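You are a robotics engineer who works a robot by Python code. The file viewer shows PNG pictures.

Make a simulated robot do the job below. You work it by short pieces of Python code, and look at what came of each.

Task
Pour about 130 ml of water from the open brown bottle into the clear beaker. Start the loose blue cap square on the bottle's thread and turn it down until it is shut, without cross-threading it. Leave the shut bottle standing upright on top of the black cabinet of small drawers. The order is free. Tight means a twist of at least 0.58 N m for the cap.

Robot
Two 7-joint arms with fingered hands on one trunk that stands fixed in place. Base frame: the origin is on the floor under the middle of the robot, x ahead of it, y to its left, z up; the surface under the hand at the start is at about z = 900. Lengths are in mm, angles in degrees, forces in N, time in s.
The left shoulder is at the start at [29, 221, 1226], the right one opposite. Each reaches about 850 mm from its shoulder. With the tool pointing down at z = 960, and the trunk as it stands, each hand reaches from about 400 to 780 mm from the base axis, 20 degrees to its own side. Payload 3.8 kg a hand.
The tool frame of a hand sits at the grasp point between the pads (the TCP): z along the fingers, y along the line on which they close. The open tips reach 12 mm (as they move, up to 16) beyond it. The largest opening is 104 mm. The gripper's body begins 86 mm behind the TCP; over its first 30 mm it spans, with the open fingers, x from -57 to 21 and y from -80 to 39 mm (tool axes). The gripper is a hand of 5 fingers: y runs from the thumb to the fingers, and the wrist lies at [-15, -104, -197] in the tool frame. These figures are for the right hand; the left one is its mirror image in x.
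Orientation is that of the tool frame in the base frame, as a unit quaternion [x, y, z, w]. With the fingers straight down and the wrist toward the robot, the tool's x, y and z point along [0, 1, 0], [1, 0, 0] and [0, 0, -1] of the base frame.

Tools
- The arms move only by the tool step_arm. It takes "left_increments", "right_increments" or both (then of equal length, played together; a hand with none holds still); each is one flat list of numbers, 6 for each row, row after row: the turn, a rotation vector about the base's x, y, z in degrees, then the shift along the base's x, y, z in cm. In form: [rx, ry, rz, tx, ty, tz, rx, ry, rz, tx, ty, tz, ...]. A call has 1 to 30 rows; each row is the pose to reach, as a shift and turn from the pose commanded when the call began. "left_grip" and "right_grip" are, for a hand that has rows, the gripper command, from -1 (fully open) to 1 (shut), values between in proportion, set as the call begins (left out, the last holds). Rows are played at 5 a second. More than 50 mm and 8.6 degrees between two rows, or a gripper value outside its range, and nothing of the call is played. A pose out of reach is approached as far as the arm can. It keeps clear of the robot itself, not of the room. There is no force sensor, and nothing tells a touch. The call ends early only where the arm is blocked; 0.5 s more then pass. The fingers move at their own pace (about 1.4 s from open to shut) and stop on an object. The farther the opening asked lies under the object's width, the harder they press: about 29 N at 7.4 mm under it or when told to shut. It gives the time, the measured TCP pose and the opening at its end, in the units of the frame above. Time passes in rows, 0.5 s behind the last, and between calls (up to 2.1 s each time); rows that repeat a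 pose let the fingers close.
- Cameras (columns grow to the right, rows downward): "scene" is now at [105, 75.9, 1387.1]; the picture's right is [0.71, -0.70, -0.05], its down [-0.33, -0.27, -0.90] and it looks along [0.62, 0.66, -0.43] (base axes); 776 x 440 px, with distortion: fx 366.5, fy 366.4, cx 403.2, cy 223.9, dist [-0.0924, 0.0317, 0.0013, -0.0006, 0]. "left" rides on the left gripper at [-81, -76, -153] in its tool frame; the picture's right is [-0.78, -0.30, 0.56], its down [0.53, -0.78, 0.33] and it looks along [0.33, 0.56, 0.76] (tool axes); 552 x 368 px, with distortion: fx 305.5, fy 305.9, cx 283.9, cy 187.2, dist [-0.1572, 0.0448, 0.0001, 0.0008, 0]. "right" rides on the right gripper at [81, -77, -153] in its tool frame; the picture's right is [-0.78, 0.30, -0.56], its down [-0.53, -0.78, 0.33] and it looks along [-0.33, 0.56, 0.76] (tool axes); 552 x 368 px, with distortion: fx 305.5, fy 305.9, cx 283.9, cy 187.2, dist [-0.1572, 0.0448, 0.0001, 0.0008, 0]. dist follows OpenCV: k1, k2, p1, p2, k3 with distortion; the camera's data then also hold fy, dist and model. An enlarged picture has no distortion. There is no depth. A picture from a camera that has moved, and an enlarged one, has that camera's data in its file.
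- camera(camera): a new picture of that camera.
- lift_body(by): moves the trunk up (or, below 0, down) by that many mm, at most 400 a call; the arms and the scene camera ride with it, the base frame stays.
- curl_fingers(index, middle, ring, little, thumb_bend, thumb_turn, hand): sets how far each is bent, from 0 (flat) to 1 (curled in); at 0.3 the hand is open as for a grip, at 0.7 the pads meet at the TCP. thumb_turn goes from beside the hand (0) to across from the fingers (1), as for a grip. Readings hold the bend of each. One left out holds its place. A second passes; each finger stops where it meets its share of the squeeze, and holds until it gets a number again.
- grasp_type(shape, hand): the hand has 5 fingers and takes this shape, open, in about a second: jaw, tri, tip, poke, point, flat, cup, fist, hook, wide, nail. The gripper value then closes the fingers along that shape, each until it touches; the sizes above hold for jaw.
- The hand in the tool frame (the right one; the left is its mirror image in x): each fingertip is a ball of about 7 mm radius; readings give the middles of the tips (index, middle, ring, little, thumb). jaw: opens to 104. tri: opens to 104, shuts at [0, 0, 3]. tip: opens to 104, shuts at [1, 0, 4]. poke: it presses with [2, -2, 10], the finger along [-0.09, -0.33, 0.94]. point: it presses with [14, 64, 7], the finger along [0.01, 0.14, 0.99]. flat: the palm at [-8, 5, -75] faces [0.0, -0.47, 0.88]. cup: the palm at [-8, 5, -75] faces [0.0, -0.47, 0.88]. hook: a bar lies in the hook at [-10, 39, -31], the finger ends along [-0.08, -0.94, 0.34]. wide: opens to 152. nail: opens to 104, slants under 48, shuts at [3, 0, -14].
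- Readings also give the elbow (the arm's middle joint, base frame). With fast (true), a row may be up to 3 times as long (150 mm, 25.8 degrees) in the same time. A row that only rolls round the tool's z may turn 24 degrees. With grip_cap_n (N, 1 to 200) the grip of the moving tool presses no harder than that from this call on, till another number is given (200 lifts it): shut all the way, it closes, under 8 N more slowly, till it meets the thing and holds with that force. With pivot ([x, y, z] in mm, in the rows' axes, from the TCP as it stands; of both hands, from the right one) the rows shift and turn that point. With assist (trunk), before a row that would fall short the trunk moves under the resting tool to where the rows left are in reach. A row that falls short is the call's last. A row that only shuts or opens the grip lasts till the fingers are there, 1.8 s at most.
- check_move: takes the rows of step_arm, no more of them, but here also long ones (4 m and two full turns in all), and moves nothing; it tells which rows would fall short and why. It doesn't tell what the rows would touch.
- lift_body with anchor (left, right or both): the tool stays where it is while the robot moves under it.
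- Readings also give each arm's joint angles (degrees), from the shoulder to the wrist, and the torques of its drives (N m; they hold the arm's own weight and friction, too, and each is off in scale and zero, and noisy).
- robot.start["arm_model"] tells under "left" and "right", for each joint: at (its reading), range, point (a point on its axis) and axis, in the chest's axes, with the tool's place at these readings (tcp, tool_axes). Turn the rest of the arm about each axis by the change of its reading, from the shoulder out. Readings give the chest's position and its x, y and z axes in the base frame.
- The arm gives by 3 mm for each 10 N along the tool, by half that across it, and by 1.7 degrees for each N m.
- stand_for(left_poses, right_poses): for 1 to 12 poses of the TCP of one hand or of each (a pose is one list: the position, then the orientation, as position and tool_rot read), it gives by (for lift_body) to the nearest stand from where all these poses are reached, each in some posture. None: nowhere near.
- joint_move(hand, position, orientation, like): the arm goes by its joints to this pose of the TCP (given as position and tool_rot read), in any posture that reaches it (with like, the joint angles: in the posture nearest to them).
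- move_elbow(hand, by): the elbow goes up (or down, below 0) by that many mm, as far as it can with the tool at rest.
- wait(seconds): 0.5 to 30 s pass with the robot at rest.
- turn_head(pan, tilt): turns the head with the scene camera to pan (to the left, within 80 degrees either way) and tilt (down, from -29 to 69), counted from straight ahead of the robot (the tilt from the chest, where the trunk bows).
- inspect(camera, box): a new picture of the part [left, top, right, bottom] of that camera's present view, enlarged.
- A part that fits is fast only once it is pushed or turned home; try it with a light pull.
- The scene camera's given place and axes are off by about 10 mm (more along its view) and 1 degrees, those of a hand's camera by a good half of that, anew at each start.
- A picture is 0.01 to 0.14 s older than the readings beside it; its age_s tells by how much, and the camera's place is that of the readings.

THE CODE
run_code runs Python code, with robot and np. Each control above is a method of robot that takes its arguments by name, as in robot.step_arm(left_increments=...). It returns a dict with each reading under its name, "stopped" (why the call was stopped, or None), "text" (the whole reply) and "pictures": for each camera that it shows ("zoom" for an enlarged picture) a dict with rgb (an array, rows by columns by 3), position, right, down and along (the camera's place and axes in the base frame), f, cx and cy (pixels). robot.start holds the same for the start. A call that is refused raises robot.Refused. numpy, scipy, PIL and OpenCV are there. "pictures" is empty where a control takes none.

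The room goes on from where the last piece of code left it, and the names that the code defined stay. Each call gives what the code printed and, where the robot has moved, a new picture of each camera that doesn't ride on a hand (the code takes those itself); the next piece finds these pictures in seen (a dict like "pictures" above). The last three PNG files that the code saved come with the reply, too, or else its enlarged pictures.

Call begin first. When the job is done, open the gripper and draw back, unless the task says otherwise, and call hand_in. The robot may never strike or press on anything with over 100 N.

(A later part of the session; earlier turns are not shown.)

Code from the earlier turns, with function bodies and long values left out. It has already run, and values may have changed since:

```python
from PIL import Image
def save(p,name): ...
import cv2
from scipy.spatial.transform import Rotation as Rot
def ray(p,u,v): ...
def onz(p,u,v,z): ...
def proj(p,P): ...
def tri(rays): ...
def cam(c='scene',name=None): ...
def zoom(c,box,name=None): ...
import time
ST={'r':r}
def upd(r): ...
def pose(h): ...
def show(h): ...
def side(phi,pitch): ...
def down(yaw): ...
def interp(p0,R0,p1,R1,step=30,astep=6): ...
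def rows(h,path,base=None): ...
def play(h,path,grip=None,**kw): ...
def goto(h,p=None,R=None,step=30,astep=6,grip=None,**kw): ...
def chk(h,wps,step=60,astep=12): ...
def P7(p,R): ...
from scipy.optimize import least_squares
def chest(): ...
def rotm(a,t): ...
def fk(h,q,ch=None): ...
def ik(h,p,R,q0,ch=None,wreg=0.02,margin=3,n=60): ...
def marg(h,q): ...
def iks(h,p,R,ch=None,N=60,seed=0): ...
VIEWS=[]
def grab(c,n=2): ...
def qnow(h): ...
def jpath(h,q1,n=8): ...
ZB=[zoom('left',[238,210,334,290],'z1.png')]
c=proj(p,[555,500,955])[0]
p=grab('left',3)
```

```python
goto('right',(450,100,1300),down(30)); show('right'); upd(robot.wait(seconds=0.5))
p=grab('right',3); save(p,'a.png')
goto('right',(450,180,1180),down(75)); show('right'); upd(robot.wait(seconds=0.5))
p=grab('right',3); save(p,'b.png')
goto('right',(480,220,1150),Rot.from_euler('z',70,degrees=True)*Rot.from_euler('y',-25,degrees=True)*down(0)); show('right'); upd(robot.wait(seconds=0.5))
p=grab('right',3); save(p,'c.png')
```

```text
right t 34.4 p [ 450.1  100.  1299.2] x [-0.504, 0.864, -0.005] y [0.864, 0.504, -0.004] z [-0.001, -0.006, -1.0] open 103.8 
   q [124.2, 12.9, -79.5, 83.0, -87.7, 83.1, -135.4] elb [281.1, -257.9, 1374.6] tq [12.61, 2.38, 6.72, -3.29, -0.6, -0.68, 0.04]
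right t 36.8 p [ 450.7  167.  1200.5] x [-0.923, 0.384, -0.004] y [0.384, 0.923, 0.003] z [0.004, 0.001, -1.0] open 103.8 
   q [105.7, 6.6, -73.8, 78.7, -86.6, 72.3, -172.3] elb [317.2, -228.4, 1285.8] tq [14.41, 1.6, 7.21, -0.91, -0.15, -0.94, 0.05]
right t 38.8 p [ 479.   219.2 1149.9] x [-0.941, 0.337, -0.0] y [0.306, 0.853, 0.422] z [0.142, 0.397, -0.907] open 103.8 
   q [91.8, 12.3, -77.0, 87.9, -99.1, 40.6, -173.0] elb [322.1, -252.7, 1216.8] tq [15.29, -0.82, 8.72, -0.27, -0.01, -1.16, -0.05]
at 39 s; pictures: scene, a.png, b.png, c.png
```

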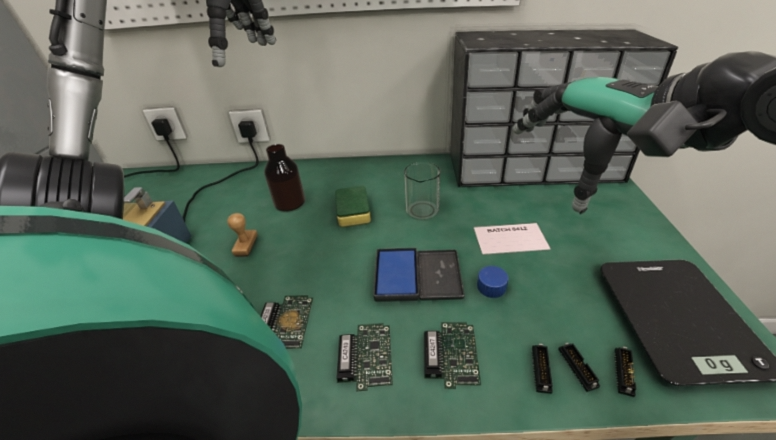

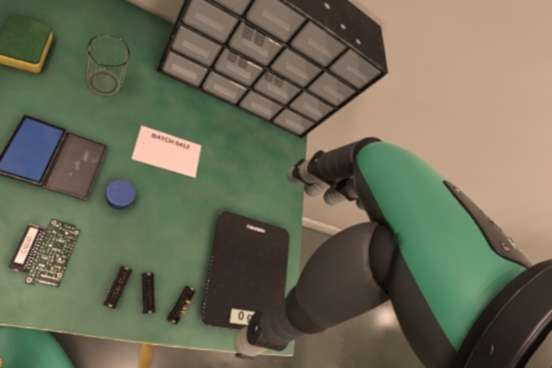

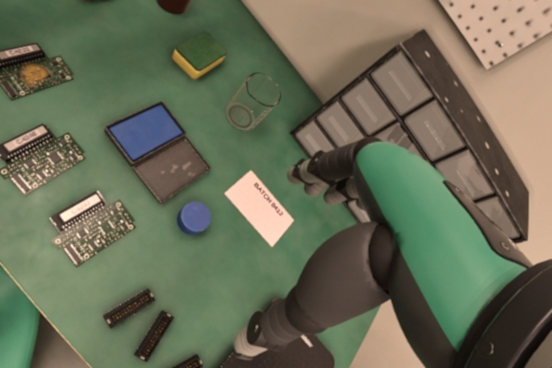

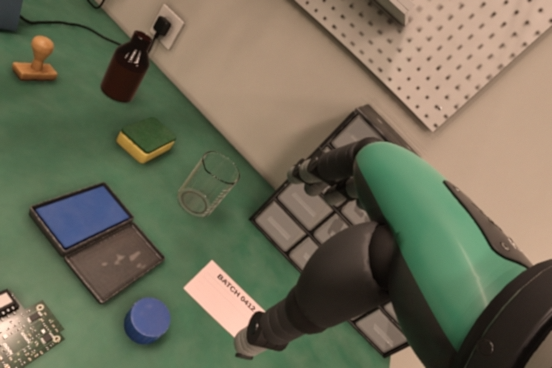

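```python
_play=play
def play(h,path,grip=None,**kw):
    r=_play(h,path,grip,**kw)
    p,R=pose(h); e=np.linalg.norm(p-path[-1][0]); a=np.degrees((R*path[-1][1].inv()).magnitude())
    if e>4 or a>1.5: print('!! off target by %.1f mm %.1f deg'%(e,a), p-path[-1][0], [l for l in r['text'].split('\n') if not l.startswith(('left_','right_','chest','head','trunk','time'))])
    return r
grab('scene',3)
upd(robot.turn_head(pan=25,tilt=45)); grab('scene',3)
upd(robot.turn_head(pan=60,tilt=25)); grab('scene',3)
upd(robot.turn_head(pan=45,tilt=35))
res=0.6; X0,Y0,NX,NY=50,-150,1300,1800
gx,gy=np.meshgrid(X0+res*np.arange(NX),Y0+res*np.arange(NY)); G=np.c_[gx.ravel(),gy.ravel(),np.full(gx.size,908.)]
sift=cv2.SIFT_create(contrastThreshold=0.02)
def feats(V):
    K=[];D=[]
    for t in V['tiles']:
        P=G-t['position']; Z=P@t['along']
        uv=proj(t,G); H,W=t['rgb'].shape[:2]
        ok=(Z>50)&(uv[:,0]>2)&(uv[:,0]<W-3)&(uv[:,1]>2)&(uv[:,1]<H-3)
        if ok.sum()<3000: continue
        g=cv2.cvtColor(np.asarray(t['rgb'],np.uint8),cv2.COLOR_RGB2GRAY)
        uv[~ok]=-10
        w=cv2.remap(g,uv[:,0].reshape(NY,NX).astype(np.float32),uv[:,1].reshape(NY,NX).astype(np.float32),cv2.INTER_CUBIC,borderMode=cv2.BORDER_REPLICATE)
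        m=cv2.erode(ok.reshape(NY,NX).astype(np.uint8),np.ones((15,15),np.uint8))
        ys,xs=np.nonzero(m)
        if len(ys)<100: continue
        y0,y1,x0,x1=ys.min(),ys.max(),xs.min(),xs.max()
        k,d=sift.detectAndCompute(w[y0:y1,x0:x1],m[y0:y1,x0:x1])
        for kk,dd in zip(k,d if d is not None else []):
            if kk.size<25: K.append([X0+res*(kk.pt[0]+x0-0.25),Y0+res*(kk.pt[1]+y0-0.25),908.,kk.angle]);D.append(dd)
    V['K']=np.array(K);V['D']=np.array(D,np.float32)
t0=time.time()
for V in VIEWS:
    feats(V); print(V['cam'],len(V['K']),round(time.time()-t0))
save(cam(),'a.png')
```

```text
scene 2787 44
left 3543 61
right 2566 73
left 1173 84
left 404 102
left 1229 117
left 1540 132
left 1815 151
left 737 158
left 602 165
right 2184 185
right 2562 194
right 885 211
scene 2858 224
scene 3225 243
scene 1499 251
at 43 s; pictures: scene, a.png
```

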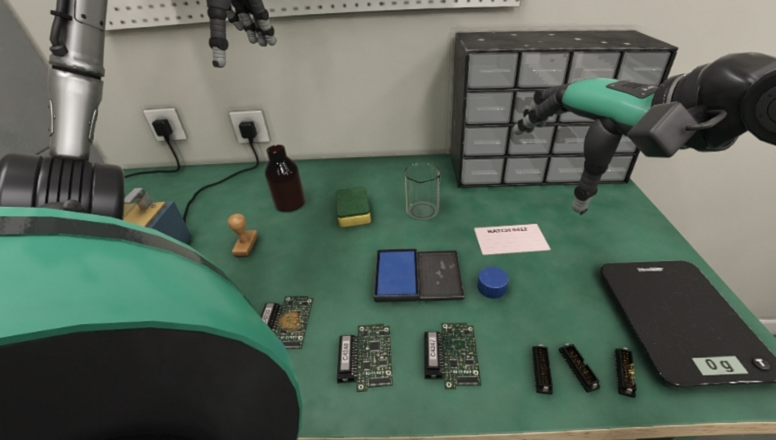

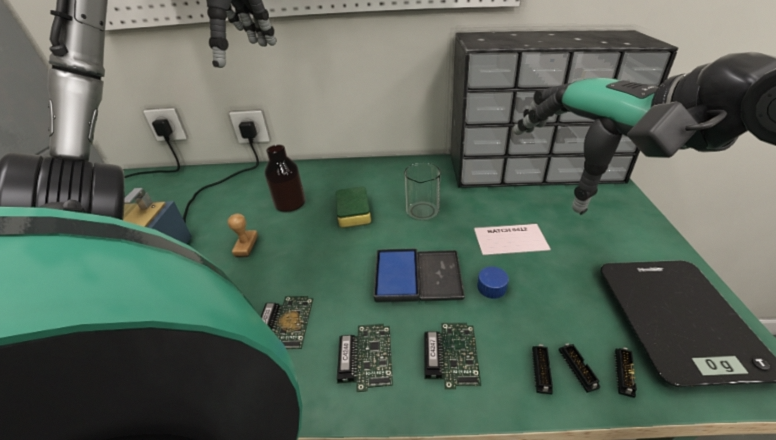

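```python
def camR(p): return np.c_[p['right'],p['down'],p['along']]
bf=cv2.BFMatcher()
PAIRS=[]
for i in range(len(VIEWS)):
    for j in range(i+1,len(VIEWS)):
        A,B=VIEWS[i],VIEWS[j]
        if np.linalg.norm(A['full']['position']-B['full']['position'])<30 and A['cam']!='scene': continue
        ms=bf.knnMatch(A['D'],B['D'],k=2)
        g=[(m.queryIdx,m.trainIdx) for m,n in ms if m.distance<0.7*n.distance]
        g=[(a,b) for a,b in g if np.linalg.norm(A['K'][a,:2]-B['K'][b,:2])<40 and abs((A['K'][a,3]-B['K'][b,3]+180)%360-180)<20]
        if len(g)<10: continue
        a=A['K'][[x[0] for x in g],:3]; b=B['K'][[x[1] for x in g],:3]
        Hm,inl=cv2.findHomography(a[:,:2],b[:,:2],cv2.RANSAC,3.0)
        if inl is None or inl.sum()<8: continue
        a=a[inl[:,0]>0];b=b[inl[:,0]>0]
        # thin spatially
        seenc=set();keep=[]
        for k in np.random.default_rng(0).permutation(len(a)):
            c=(int(a[k,0]//18),int(a[k,1]//18))
            if c not in seenc: seenc.add(c);keep.append(k)
        a=a[keep];b=b[keep]
        da=(a-A['full']['position'])@camR(A['full']); db=(b-B['full']['position'])@camR(B['full'])
        PAIRS.append((i,j,da/np.linalg.norm(da,axis=1)[:,None],db/np.linalg.norm(db,axis=1)[:,None]))
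print([(i,j,len(a)) for i,j,a,b in PAIRS])
CI={'scene':0,'left':1,'right':2}
NV=len(VIEWS)
def vpose(x,i):
    V=VIEWS[i]; c=x[6*CI[V['cam']]:][:6]; e=x[18+6*i:][:6]; R=camR(V['full'])
    return V['full']['position']+R@(c[:3]+e[:3]), R@Rot.from_rotvec(np.radians(c[3:]+e[3:])).as_matrix()
def resid(x,pts=False):
    vp=[vpose(x,i) for i in range(NV)]; out=[];PP=[]
    for i,j,da,db in PAIRS:
        oa,Ra=vp[i];ob,Rb=vp[j]; a=da@Ra.T;b=db@Rb.T; t=ob-oa
        if np.linalg.norm(t)<100:
            Pa=oa+a*((905-oa[2])/a[:,2])[:,None];Pb=ob+b*((905-ob[2])/b[:,2])[:,None]
            r=(Pa-Pb)[:,:2].ravel()/1.0
        else:
            n=np.cross(a,b);n/=np.linalg.norm(n,axis=1)[:,None]; r=n@t/0.4
            if pts:
                ab=(a*b).sum(1); s=((a@t)-ab*(b@t))/(1-ab**2); PP.append(np.c_[oa+a*s[:,None],r*0.4])
        out.append(np.sign(r)*np.sqrt(2*np.log1p(r*r/2)))
    if pts: return np.vstack(PP)
    pri=[x[:6]/[8,8,12,1,1,1],x[6:18]/([5,5,7,.6,.6,.6]*2),x[18:]/([.5,.5,.5,.1,.1,.1]*NV)]
    return np.concatenate(out+pri)
sol=least_squares(resid,np.zeros(18+6*NV),max_nfev=40); XB=sol.x
cov=np.linalg.inv(sol.jac.T@sol.jac)
print(XB[:18].reshape(3,6)); print(np.sqrt(np.diag(cov))[:18].reshape(3,6)); print(XB[18:].reshape(-1,6))
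PP=resid(XB,True); print(np.median(np.abs(PP[:,3])),np.percentile(PP[:,2],[2,10,25,50,75,90]))
m=(np.hypot(PP[:,0]-600,PP[:,1]-320)<70); print('card z',np.median(PP[m,2]),m.sum())
```

```text
[(0, 1, 45), (0, 2, 35), (0, 3, 10), (0, 5, 6), (0, 6, 15), (0, 7, 47), (0, 8, 9), (0, 10, 38), (0, 11, 35), (0, 12, 23), (0, 13, 235), (0, 14, 163), (0, 15, 89), (1, 2, 43), (1, 3, 18), (1, 5, 13), (1, 6, 9), (1, 7, 58), (1, 8, 9), (1, 10, 48), (1, 11, 39), (1, 12, 18), (1, 13, 49), (1, 14, 39), (1, 15, 22), (2, 3, 13), (2, 5, 11), (2, 6, 18), (2, 7, 55), (2, 8, 7), (2, 10, 93), (2, 11, 46), (2, 12, 23), (2, 13, 34), (2, 14, 24), (2, 15, 19), (3, 5, 19), (3, 6, 12), (3, 7, 8), (3, 8, 2), (3, 9, 11), (3, 10, 10), (3, 11, 12), (3, 12, 11), (3, 13, 7), (3, 14, 8), (3, 15, 10), (5, 6, 13), (5, 7, 7), (5, 8, 8), (5, 9, 4), (5, 10, 9), (5, 11, 9), (5, 12, 11), (5, 13, 7), (5, 14, 9), (5, 15, 8), (6, 7, 8), (6, 8, 18), (6, 10, 22), (6, 11, 21), (6, 12, 12), (6, 13, 14), (6, 14, 12), (6, 15, 9), (7, 8, 5), (7, 10, 59), (7, 11, 37), (7, 12, 19), (7, 13, 38), (7, 14, 25), (7, 15, 16), (8, 10, 9), (8, 11, 8), (8, 12, 9), (8, 13, 6), (8, 14, 8), (8, 15, 7), (10, 11, 75), (10, 12, 37), (10, 13, 22), (10, 14, 30), (10, 15, 22), (11, 12, 41), (11, 13, 37), (11, 14, 40), (11, 15, 21), (12, 13, 17), (12, 14, 19), (12, 15, 17), (13, 14, 169), (13, 15, 86), (14, 15, 65)]
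[[-1.19 -3.93  3.85 -0.61  0.55 -0.42]
 [-2.76  0.89 -2.13  0.17 -0.15 -0.19]
 [ 2.82 -4.69 -6.66 -0.03 -0.29  0.41]]
[[0.61 0.61 0.75 0.07 0.08 0.09]
 [0.44 0.46 0.63 0.06 0.06 0.08]
 [0.61 0.51 0.65 0.07 0.07 0.09]]
[[-0.09  0.15  0.11  0.01  0.01 -0.01]
 [ 0.31 -0.09 -0.14  0.04  0.02 -0.01]
 [-0.04  0.    0.11  0.05  0.06  0.09]
 [ 0.28 -0.18  0.37  0.02  0.03 -0.03]
 [-0.   -0.   -0.   -0.   -0.    0.  ]
 [-0.35  0.03 -0.05  0.03 -0.    0.08]
 [ 0.25  0.03 -0.1   0.05 -0.   -0.08]
 [-0.16  0.02 -0.39 -0.05  0.04 -0.03]
 [-0.11  0.23  0.42 -0.09 -0.05  0.09]
 [-0.25 -0.04 -0.13  0.01 -0.05 -0.02]
 [-0.13  0.18 -0.03 -0.04 -0.01 -0.01]
 [ 0.49 -0.23 -0.34  0.03 -0.03  0.06]
 [-0.3   0.01  0.22 -0.04 -0.03 -0.13]
 [-0.18 -0.33  0.46 -0.05  0.02 -0.02]
 [-0.11 -0.16 -0.18 -0.02 -0.01 -0.01]
 [ 0.38  0.33 -0.39  0.05 -0.02  0.03]]
0.10472831956427406 [896.27 899.24 900.19 901.86 909.87 920.4 ]
card z 899.6332996879491 529
at 43 s; pictures: none, as the robot has not moved
```

```python
def fix(p,c):
    p=dict(p); R=camR(p); x=XB[6*CI[c]:][:6]
    p['position']=p['position']+R@x[:3]; R2=R@Rot.from_rotvec(np.radians(x[3:])).as_matrix()
    p['right'],p['down'],p['along']=R2.T; return p
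def cam(c='scene',name=None):
    p=fix(robot.camera(camera=c)['pictures'][c],c)
    if name: save(p,name)
    return p
def zoom(c,box,name=None):
    p=fix(robot.inspect(camera=c,box=[int(round(b)) for b in box])['pictures']['zoom'],c)
    if name: save(p,name)
    return p
def zat(c,P,size,name=None):
    p=cam(c); uv=proj(p,P)[0]; H,W=p['rgb'].shape[:2]
    Z=(np.array(P)-p['position'])@p['along']; hh=min(max(size/2*p['f']/Z,H/12.5),H/2); hw=hh*W/H
    u=np.clip(uv[0],hw,W-hw);v=np.clip(uv[1],hh,H-hh)
    return zoom(c,[u-hw,v-hh,u+hw,v+hh],name)
def circ(c,r,ax=(0,0,1),n=72):
    ax=np.array(ax,float);ax/=np.linalg.norm(ax); a=np.cross(ax,[1,0.01,0]);a/=np.linalg.norm(a);b=np.cross(ax,a)
    t=np.linspace(0,2*np.pi,n+1); return np.array(c,float)+r*(np.cos(t)[:,None]*a+np.sin(t)[:,None]*b)
def overlay(p,curves,name=None,sc=2,gam=1.0,crop=None):
    im=np.asarray(p['rgb'],np.uint8)
    if gam!=1: im=(255*(im/255.)**gam).astype(np.uint8)
    im=cv2.resize(im,None,fx=sc,fy=sc,interpolation=cv2.INTER_CUBIC)
    cols=[(255,255,0),(0,255,255),(255,0,255),(255,80,0),(0,255,0),(255,255,255)]
    for k,c in enumerate(curves):
        uv=(proj(p,c)+0.5)*sc-0.5
        for q in uv:
            if np.all(np.abs(q)<1e4): cv2.circle(im,(int(round(q[0])),int(round(q[1]))),1,cols[k%6],-1)
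    if name: Image.fromarray(im).save(name)
    return im
ZB[0]=fix(ZB[0],'left')
ZB.append(zat('scene',[385,750,970],190)); ZB.append(zat('left',[385,750,970],150)); ZB.append(zat('right',[385,750,970],190))
for k in (1,2,3): overlay(ZB[k],[],'z%d.png'%k,sc=2 if k>1 else 1.5,gam=0.6)
```

```text
at 43 s; pictures: z1.png, z2.png, z3.png
```

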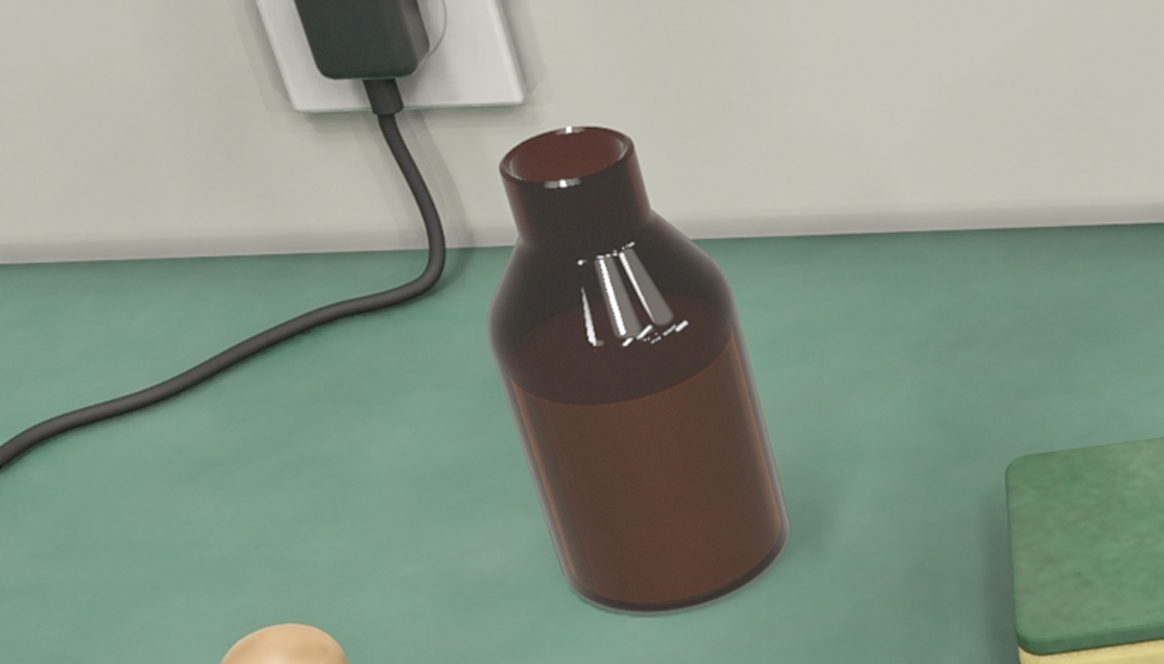

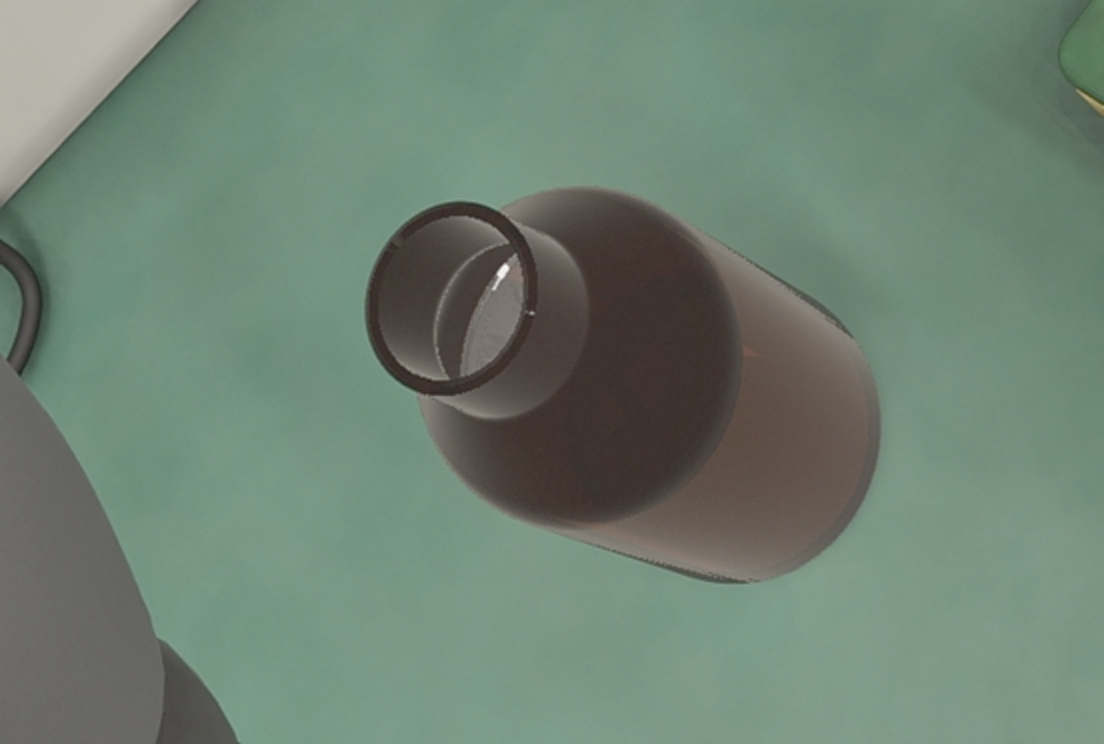

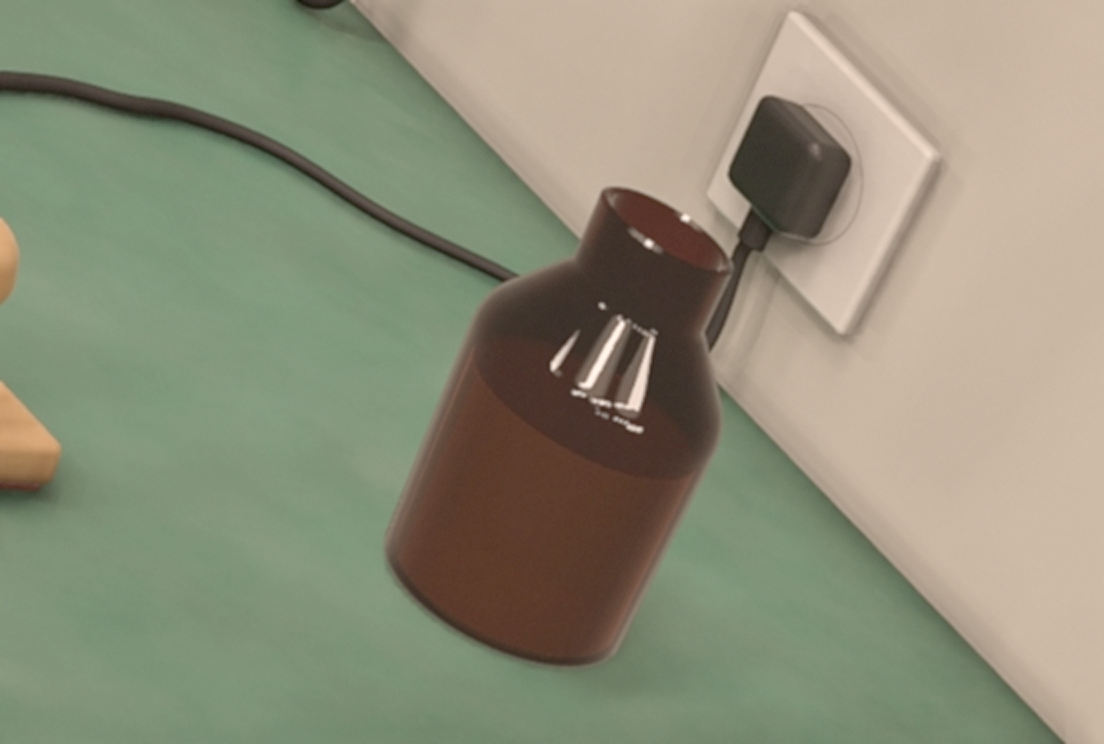

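```python
def pts(p,L,sc): return [ray(p,(u+.5)/sc-.5,(v+.5)/sc-.5) for u,v in L]
def fitcirc(rays,x0,fixxy=None,fixz=None):
    def f(x):
        c=np.array(fixxy) if fixxy is not None else x[:2]; z=fixz if fixz is not None else x[2]; out=[]
        for o,d in rays:
            P=o+d*(z-o[2])/d[2]; v=P[:2]-c; n=v/np.linalg.norm(v); t=np.array([-n[1],n[0],0]); m=np.cross(d,t); m/=np.linalg.norm(m)
            out.append((np.linalg.norm(v)-x[3])*abs(m[:2]@n))
        return np.r_[out,1e-4*(x-x0)]
    s=least_squares(f,np.array(x0,float)); x=s.x.copy()
    if fixxy is not None: x[:2]=fixxy
    if fixz is not None: x[2]=fixz
    return x,np.round(s.fun[:-4],1)
m=pts(ZB[1],[(499,168),(634,146),(577,125),(560,188)],1.5)+pts(ZB[2],[(365,310),(460,201),(538,290),(440,395)],2)+pts(ZB[3],[(601,194),(732,268),(650,252),(685,213)],2)+pts(ZB[0],[(202,95),(325,92),(265,39),(260,148)],1)
M,e=fitcirc(m,[385,750,1040,19]); print('mouth',M,e)
m=pts(ZB[2],[(379,310),(460,216),(524,290),(441,381)],2)+pts(ZB[0],[(211,95),(316,92),(265,47),(260,140)],1)
print('inner',fitcirc(m,[385,750,1040,19],fixxy=M[:2],fixz=M[2]))
m=pts(ZB[1],[(650,616),(580,597),(740,590),(788,535)],1.5)+pts(ZB[2],[(880,420),(840,532),(760,580)],2)+pts(ZB[3],[(386,555),(450,630),(560,666),(615,655)],2)
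print('base',fitcirc(m,[385,750,900,36]))
m=pts(ZB[1],[(530,394),(600,404),(680,385),(725,352)],1.5)+pts(ZB[3],[(475,368),(520,420),(600,465),(680,479)],2)
print('water',fitcirc(m,[385,750,970,33],fixxy=M[:2]))
m=pts(ZB[2],[(590,186),(742,350),(690,480),(560,524),(450,465)],2)+pts(ZB[0],[(148,175),(357,175),(260,270)],1)+pts(ZB[1],[(489,325)],1.5)+pts(ZB[3],[(720,420)],2)
print('shoulder',fitcirc(m,[385,750,990,36],fixxy=M[:2]))
m=pts(ZB[2],[(589,305),(500,420),(560,385)],2)+pts(ZB[0],[(255,178)],1)+pts(ZB[1],[(519,238),(650,208)],1.5)+pts(ZB[3],[(577,257),(703,330)],2)
print('neckbase',fitcirc(m,[385,750,1015,19],fixxy=M[:2]))
ZK=[zat('scene',[555,500,950],150),zat('left',[555,500,950],150),zat('right',[555,500,950],150)]
for k in range(3): overlay(ZK[k],[],'z%d.png'%k,sc=2 if k>0 else 1.5)
```

```text
mouth [ 384.38  733.98 1035.84   18.42] [-0.3  0.2  0.4  0.7  0.4 -0.6 -0.5  0.2 -1.   0.5  1.1  0.8  0.5 -0.6 -0.2  0. ]
inner (array([ 384.38,  733.98, 1035.84,   15.58]), array([ 0.2, -0.6, -0.6,  0.5,  0.7, -0.4, -0.1,  0.3]))
base (array([385.09, 736.06, 900.71,  34.67]), array([ 1. , -0.1,  0.4, -0.1, -0.2,  0.2,  0.6, -1.1,  0.1, -1. ,  0.4]))
water (array([384.38, 733.98, 974.16,  32.  ]), array([-0.1,  0. ,  0.4,  0.6, -0.8, -0.1, -0.2,  0.2]))
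shoulder (array([384.38, 733.98, 985.4 ,  35.07]), array([-0.7,  0.7,  1.1, -0.8,  0.4, -0.2, -1.4,  0.2, -0.3,  1.6]))
neckbase (array([ 384.38,  733.98, 1018.98,   20.05]), array([-0.3,  0.1, -0.1,  0. ,  0.3, -0.2, -0.4,  0.6]))
at 43 s; pictures: z0.png, z1.png, z2.png
```

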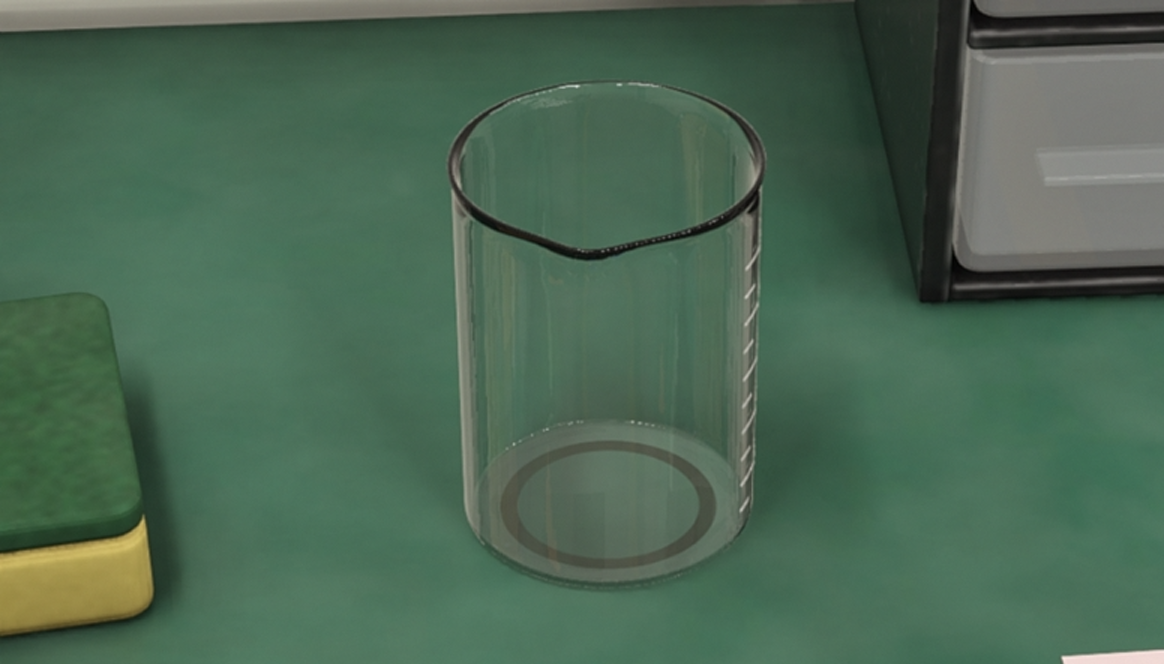

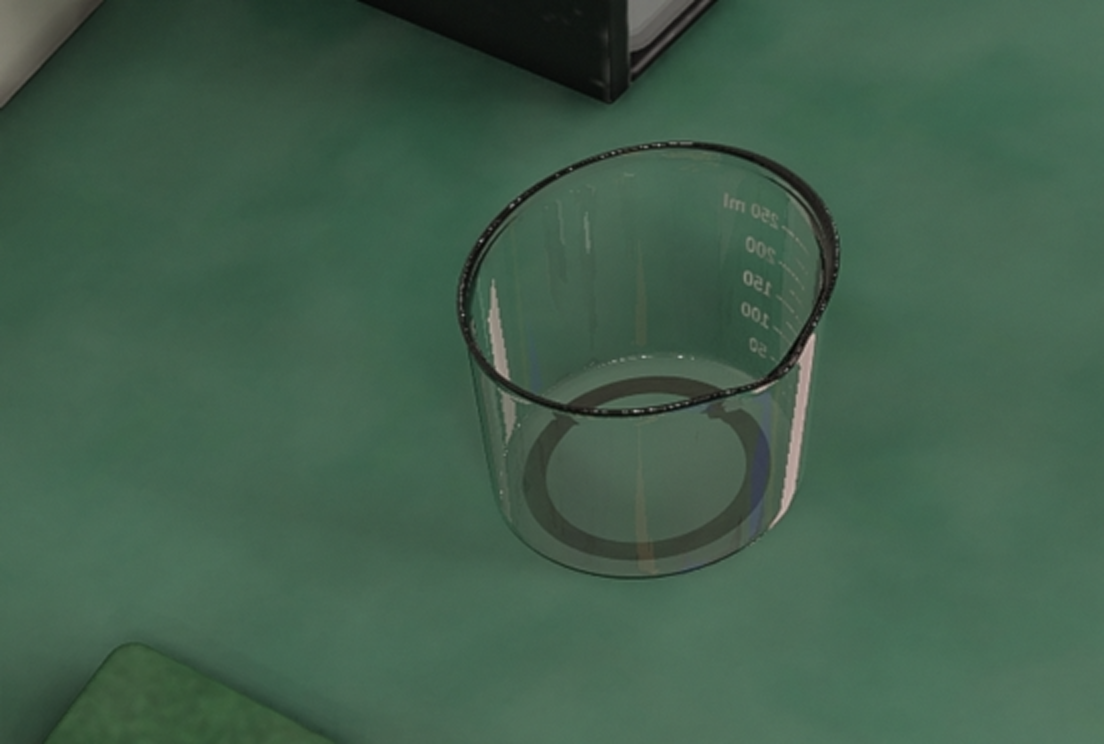

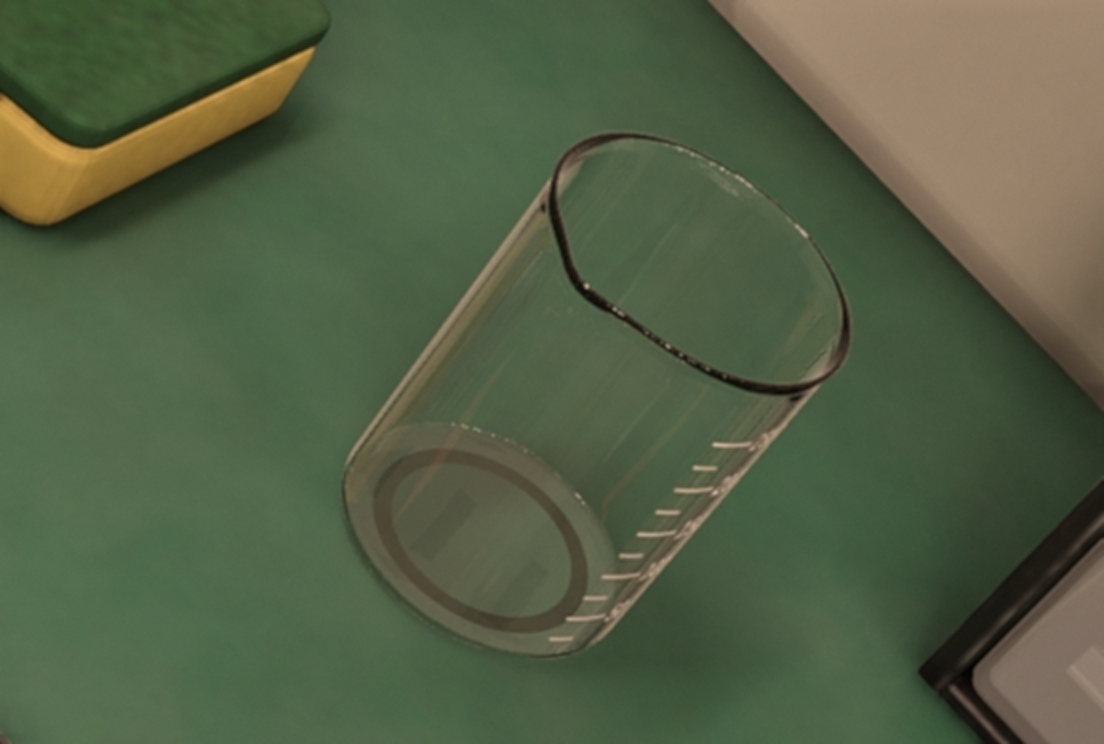

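```python
m=pts(ZK[0],[(449,163),(765,163),(607,81),(500,100),(710,99),(490,222),(720,222)],1.5)+pts(ZK[1],[(458,305),(670,141),(520,193),(790,174),(560,411)],2)+pts(ZK[2],[(549,195),(620,132),(851,325),(790,394),(740,174)],2)
BK,e=fitcirc(m,[555,500,995,35]); print('rim',BK,e)
m=pts(ZK[0],[(610,588),(464,510),(752,512)],1.5)+pts(ZK[1],[(635,578),(510,527),(770,527)],2)+pts(ZK[2],[(342,490),(400,595),(540,657)],2)
print('base',fitcirc(m,[555,500,902,35]))
def oncyl(r_,c,rad,far=False):
    o,d=r_; a=d[:2]@d[:2]; b=2*d[:2]@(o[:2]-c); cc=(o[:2]-c)@(o[:2]-c)-rad**2; D=b*b-4*a*cc
    t=(-b+(1 if far else -1)*np.sqrt(max(D,0)))/(2*a); return o+t*d
for ml,r_ in zip((250,200,150,100,50),pts(ZK[2],[(713,445),(676,491),(638,535),(603,577),(568,620)],2)):
    P=oncyl(r_,BK[:2],34); print(ml,P,np.degrees(np.arctan2(*(P[:2]-BK[:2])[::-1])))
ZC=[zat('scene',[475,268,915],90),zat('right',[475,268,915],80)]
overlay(ZC[0],[],'z0.png',sc=1.5);overlay(ZC[1],[],'z1.png',sc=2)
ZT=zoom('scene',[440,10,690,110]); overlay(ZT,[],'z2.png',sc=1.5,gam=0.6)
```

```text
rim [561.51 497.85 993.23  35.39] [-1.2  0.5  0.4  0.7  0.7 -0.3  0.6 -0.4 -1.  -0.7 -1.5  1.3 -0.3  0.2  0.7  0.8  0.9]
base (array([561.74, 497.64, 901.68,  34.97]), array([ 1.1, -0.4,  0.4,  0.8,  0.2,  0.1, -0.7, -0.9, -0.5]))
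250 [571.94 465.49 974.  ] -72.13698534203452
200 [572.32 465.61 958.95] -71.46882474557675
150 [572.07 465.53 944.11] -71.90323087154638
100 [572.14 465.55 929.57] -71.78915443785641
50 [572.41 465.64 914.29] -71.30853843497071
at 43 s; pictures: z0.png, z1.png, z2.png
```

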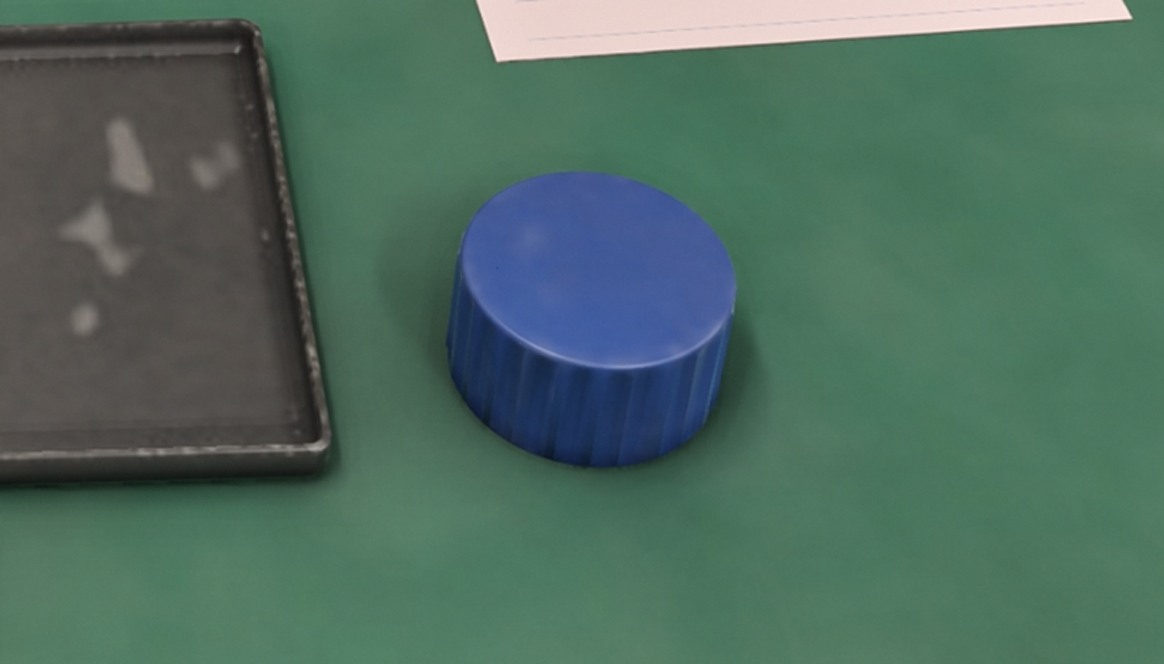

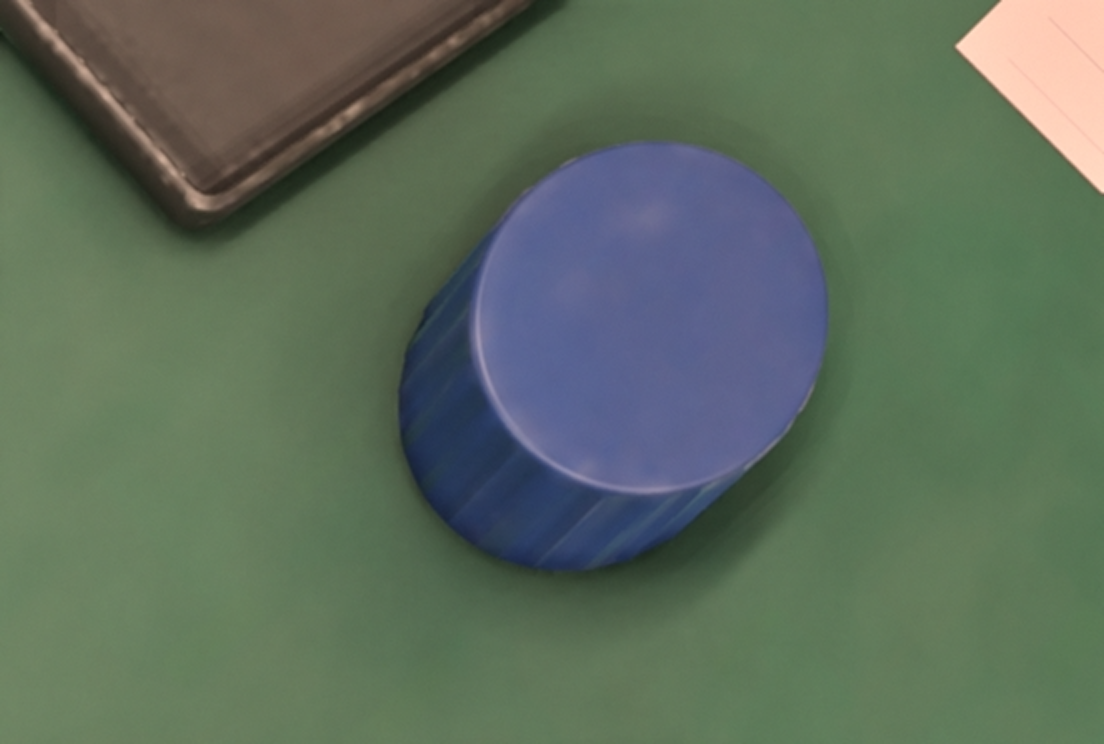

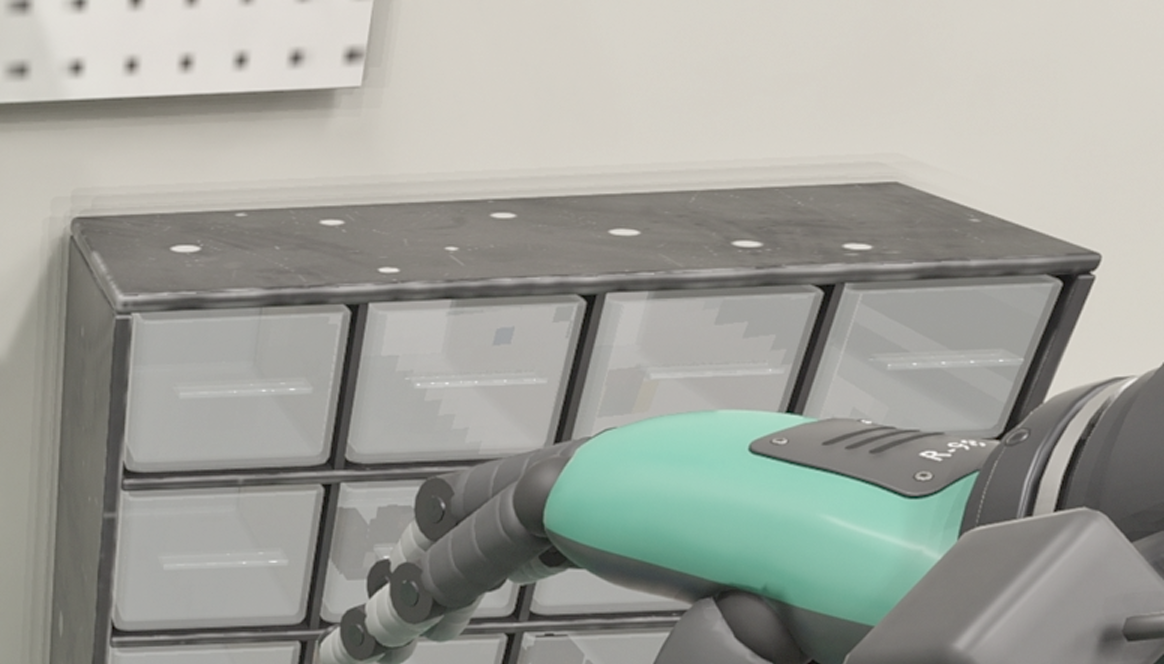

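```python
m=pts(ZC[0],[(461,252),(736,290),(580,171),(620,370)],1.5)+pts(ZC[1],[(474,340),(828,305),(655,141),(640,494)],2)
CP,e=fitcirc(m,[475,268,925,22]); print('captop',CP,e)
m=pts(ZC[0],[(605,467),(470,408),(700,425)],1.5)+pts(ZC[1],[(399,405),(565,572),(450,526)],2)
print('capbase',fitcirc(m,[475,268,900,22]))
LV=[fix(V['full'],V['cam']) for V in VIEWS]
print('FL',tri(pts(ZT,[(120,294)],1.5)+[ray(LV[3],371,35),ray(LV[5],513,118),ray(LV[11],401,42)]))
print('BL',tri(pts(ZT,[(73,218)],1.5)+[ray(LV[3],294,23),ray(LV[5],494,38),ray(LV[11],424,28)]))
print('FR',tri(pts(ZT,[(1101,254)],1.5)+[ray(LV[7],137,45),ray(LV[10],387,71)]))
for zz in (1200,1205): print([np.round(o+d*(zz-o[2])/d[2]) for o,d in pts(ZT,[(120,294),(73,218),(1101,254),(897,182)],1.5)])
# pour curve
zs=np.arange(3,136,0.5); rin=np.interp(zs,[0,86,116,136],[32.2,32.2,16,15.8])
def vol(theta,head=0):
    t=np.radians(theta); lip=136*np.cos(t)-15.8*np.sin(t)+head
    # height = z cos t - x sin t < lip  -> x > (z cos - lip)/sin
    x0=np.clip((zs*np.cos(t)-lip)/np.sin(t)/rin,-1,1)
    return (rin**2*(np.arccos(x0)-x0*np.sqrt(1-x0**2))).sum()*0.5/1000
V0=np.pi*32.2**2*(74.4-3)/1000; print('V0',V0)
print([(t,round(V0-vol(t))) for t in range(56,92,2)])
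```

```text
captop [481.81 269.88 923.61  23.43] [-0.2  0.4 -0.2  0.4 -0.2 -0.2  0.5 -0.5]
capbase (array([481.9 , 269.9 , 897.87,  23.33]), array([ 0.2, -0.1,  0.2,  0.2, -0.2, -0.3]))
FL (array([ 673.56,  489.94, 1200.07]), [0.9, 1.3, 3.1, 2.1])
BL (array([ 789.54,  605.34, 1198.3 ]), [0.6, 1.7, 1.2, 0.7])
FR (array([ 962.12,  216.31, 1197.16]), [1.6, 2.9, 3.6])
[array([ 677.,  492., 1200.]), array([ 784.,  601., 1200.]), array([ 952.,  213., 1200.]), array([1062.,  323., 1200.])]
[array([ 659.,  479., 1205.]), array([ 763.,  584., 1205.]), array([ 925.,  209., 1205.]), array([1032.,  315., 1205.])]
V0 232.57328538409018
[(56, -78), (58, -72), (60, -66), (62, -58), (64, -50), (66, -40), (68, -28), (70, -14), (72, 3), (74, 21), (76, 41), (78, 60), (80, 79), (82, 99), (84, 118), (86, 136), (88, 154), (90, 171)]
at 43 s; pictures: none, as the robot has not moved
```

```python
def selfmotion(h,p,R,q,ch=None,stepdeg=6,n=40):
    out=[q]
    for sgn in (1,-1):
        qq=q.copy(); prev=None
        for k in range(n):
            pp,RR,P_,A_=fk(h,qq,ch); J=np.r_[np.cross(A_,pp-P_).T,200*A_.T]; nv=np.linalg.svd(J)[2][-1]
            if prev is None: nv*=sgn
            elif nv@prev<0: nv=-nv
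            prev=nv; q2,e=ik(h,p,R,qq+stepdeg*nv,ch,margin=0)
            if e>1 or marg(h,q2)<0.5: break
            qq=q2; out=out+[qq] if sgn>0 else [qq]+out
    return out
def hd(a): return np.array([np.cos(np.radians(a)),np.sin(np.radians(a)),0])
def RA(ax,deg): return Rot.from_rotvec(np.radians(deg)*np.array(ax,float)/np.linalg.norm(ax))
seq=[('grasp',np.array([393,743,968.]),side(45,8)),
     ('prepour',np.array([500,560,1040.]),side(10,8)),
     ('pour',np.array([505,555,1030.]),RA(hd(47),88)*side(10,8)),
     ('capA',np.array([500,200,968.]),side(-55,8)),
     ('cab',np.array([785,490,1268.]),side(-5,8))]
q=np.array([-12,42,24,88,143,59,-10.]); pp,RR=seq[0][1:]
for nm,p,R in seq:
    for a,b in interp(pp,RR,p,R,40,10): q,e=ik('left',a,b,q)
    pp,RR=p,R
    print(nm,np.round(q),round(e,1),np.round(fk('left',q)[2][3]))
    for s in selfmotion('left',p,R,q,stepdeg=12,n=10)[::2]: print('      ',np.round(s),np.round(fk('left',s)[2][3]))
```

```text
grasp [ -6.  40.  19.  87. 138.  66.  -8.] 0.0 [  19.  417. 1002.]
       [ 42.  -6.  76.  87.  95.  12. -48.] [216. 220. 993.]
       [ 30.  -1.  63.  87. 103.  24. -42.] [170. 241. 963.]
       [ 19.   6.  50.  87. 111.  35. -35.] [121. 275. 946.]
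       [  9.  16.  39.  87. 119.  46. -27.] [ 76. 319. 947.]
       [  1.  27.  29.  87. 128.  57. -18.] [ 41. 368. 966.]
       [ -6.  40.  19.  87. 138.  66.  -8.] [  19.  417. 1002.]
       [-11.  53.  10.  87. 149.  73.   3.] [  13.  458. 1048.]
       [-13.  67.  -1.  87. 160.  78.  14.] [  23.  489. 1100.]
prepour [-14.  45.  16. 113. 152.  55. -20.] 0.0 [  -4.  434. 1021.]
       [ 13.  -5.  39. 113. 163.  33. -88.] [ 96. 216. 934.]
       [  6.   5.  33. 113. 156.  37. -70.] [ 62. 263. 932.]
       [ -1.  17.  26. 113. 152.  42. -53.] [ 31. 319. 943.]
       [ -8.  30.  21. 113. 151.  48. -36.] [  7. 378. 973.]
       [-14.  45.  16. 113. 152.  55. -20.] [  -4.  434. 1021.]
       [-20.  61.  12. 113. 156.  61.  -5.] [   1.  479. 1083.]
       [-28.  76.  10. 113. 160.  67.   9.] [  20.  506. 1150.]
pour [  4.  72. -15. 111. 156.  78. -85.] 0.0 [  58.  496. 1122.]
       [  13.   -0.   28.  111.  133.   36. -147.] [101. 234. 936.]
       [   7.   13.   21.  111.  134.   45. -133.] [ 72. 298. 940.]
       [   2.   28.   13.  111.  137.   55. -120.] [ 50. 364. 965.]
       [  -1.   44.    6.  111.  142.   65. -108.] [  41.  425. 1009.]
       [ -2.  59.  -3. 111. 149.  73. -96.] [  45.  471. 1066.]
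       [  4.  72. -15. 111. 156.  78. -85.] [  58.  496. 1122.]
       [ 16.  79. -32. 111. 160.  81. -78.] [  69.  505. 1156.]
       [ 31.  82. -49. 111. 162.  82. -75.] [  76.  507. 1173.]
capA [-63. 131.  11. 118. 129.  66.  60.] 0.0 [ 222.  438. 1270.]
       [-63. 131.  11. 118. 129.  66.  60.] [ 222.  438. 1270.]
       [-61. 146.   2. 118. 136.  77.  69.] [ 263.  383. 1297.]
cab [-55. 144.  17.  47. 161.  12.  72.] 58.2 [ 252.  386. 1320.]
       [-55. 144.  17.  47. 161.  12.  72.] [ 252.  386. 1320.]
at 43 s; pictures: none, as the robot has not moved
```

```python
goto('right',(470,130,1230),down(45)); show('right')
CH={0:chest()}
print(ST['r']['trunk travel left (down, up)'],chest())
upd(robot.lift_body(by=-100)); CH[-100]=chest(); print(ST['r']['trunk travel left (down, up)'],chest()); show('left');show('right')
upd(robot.lift_body(by=100)); print(ST['r']['trunk travel left (down, up)'],chest());show('left');show('right')
```

```text
right t 44.7 p [ 469.1  129.3 1228.3] x [-0.7, 0.714, -0.002] y [0.714, 0.7, 0.001] z [0.002, -0.001, -1.0] open 103.8 
   q [112.3, 11.2, -77.1, 83.1, -92.6, 76.1, -148.7] elb [306.8, -249.6, 1318.8] tq [14.88, 1.25, 7.34, -1.99, -0.41, -0.67, 0.0]
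[-293.0, 164.0] (array([  -9.9,    0.3, 1222.8]), array([[ 1.  ,  0.  ,  0.07],
       [ 0.  ,  1.  ,  0.  ],
       [-0.07, -0.  ,  1.  ]]))
[-193.0, 264.0] (array([  21.9,   -0.3, 1117.3]), array([[ 0.98,  0.  ,  0.18],
       [ 0.  ,  1.  , -0.  ],
       [-0.18,  0.  ,  0.98]]))
left t 46.4 p [ 330.5  619.9 1152.5] x [-0.501, 0.865, 0.007] y [0.865, 0.501, 0.008] z [0.003, 0.01, -1.0] open 103.6 
   q [15.3, 75.9, 58.2, 95.0, 59.0, -115.3, 7.5] elb [80.8, 510.4, 1065.1] tq [4.8, 15.7, 3.88, 1.68, -0.01, 0.9, -0.05]
right t 46.4 p [ 468.   128.1 1130.4] x [-0.702, 0.712, -0.005] y [0.712, 0.702, 0.004] z [0.006, -0.0, -1.0] open 103.8 
   q [117.7, 11.8, -72.7, 89.0, -95.0, 80.4, -144.0] elb [334.2, -254.1, 1201.8] tq [13.45, 1.91, 7.26, -1.98, -0.51, -0.73, -0.02]
[-293.0, 164.0] (array([  -8.9,    0.2, 1221. ]), array([[ 1.  ,  0.  ,  0.07],
       [ 0.  ,  1.  ,  0.  ],
       [-0.07, -0.  ,  1.  ]]))
left t 48.2 p [ 332.1  621.6 1250.6] x [-0.501, 0.865, 0.005] y [0.865, 0.501, 0.004] z [0.001, 0.006, -1.0] open 103.6 
   q [29.0, 72.6, 38.8, 92.8, 52.3, -115.2, 6.3] elb [79.5, 504.4, 1168.4] tq [7.37, 14.28, 3.29, 1.89, -0.01, 0.83, -0.06]
right t 48.2 p [ 471.1  129.9 1227.7] x [-0.702, 0.712, -0.004] y [0.712, 0.702, -0.0] z [0.003, -0.003, -1.0] open 103.8 
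   q [110.5, 10.7, -74.8, 83.0, -94.8, 77.8, -148.9] elb [311.0, -247.0, 1306.8] tq [15.26, 0.82, 7.7, -1.96, -0.28, -0.65, 0.01]
at 48 s; pictures: scene
```

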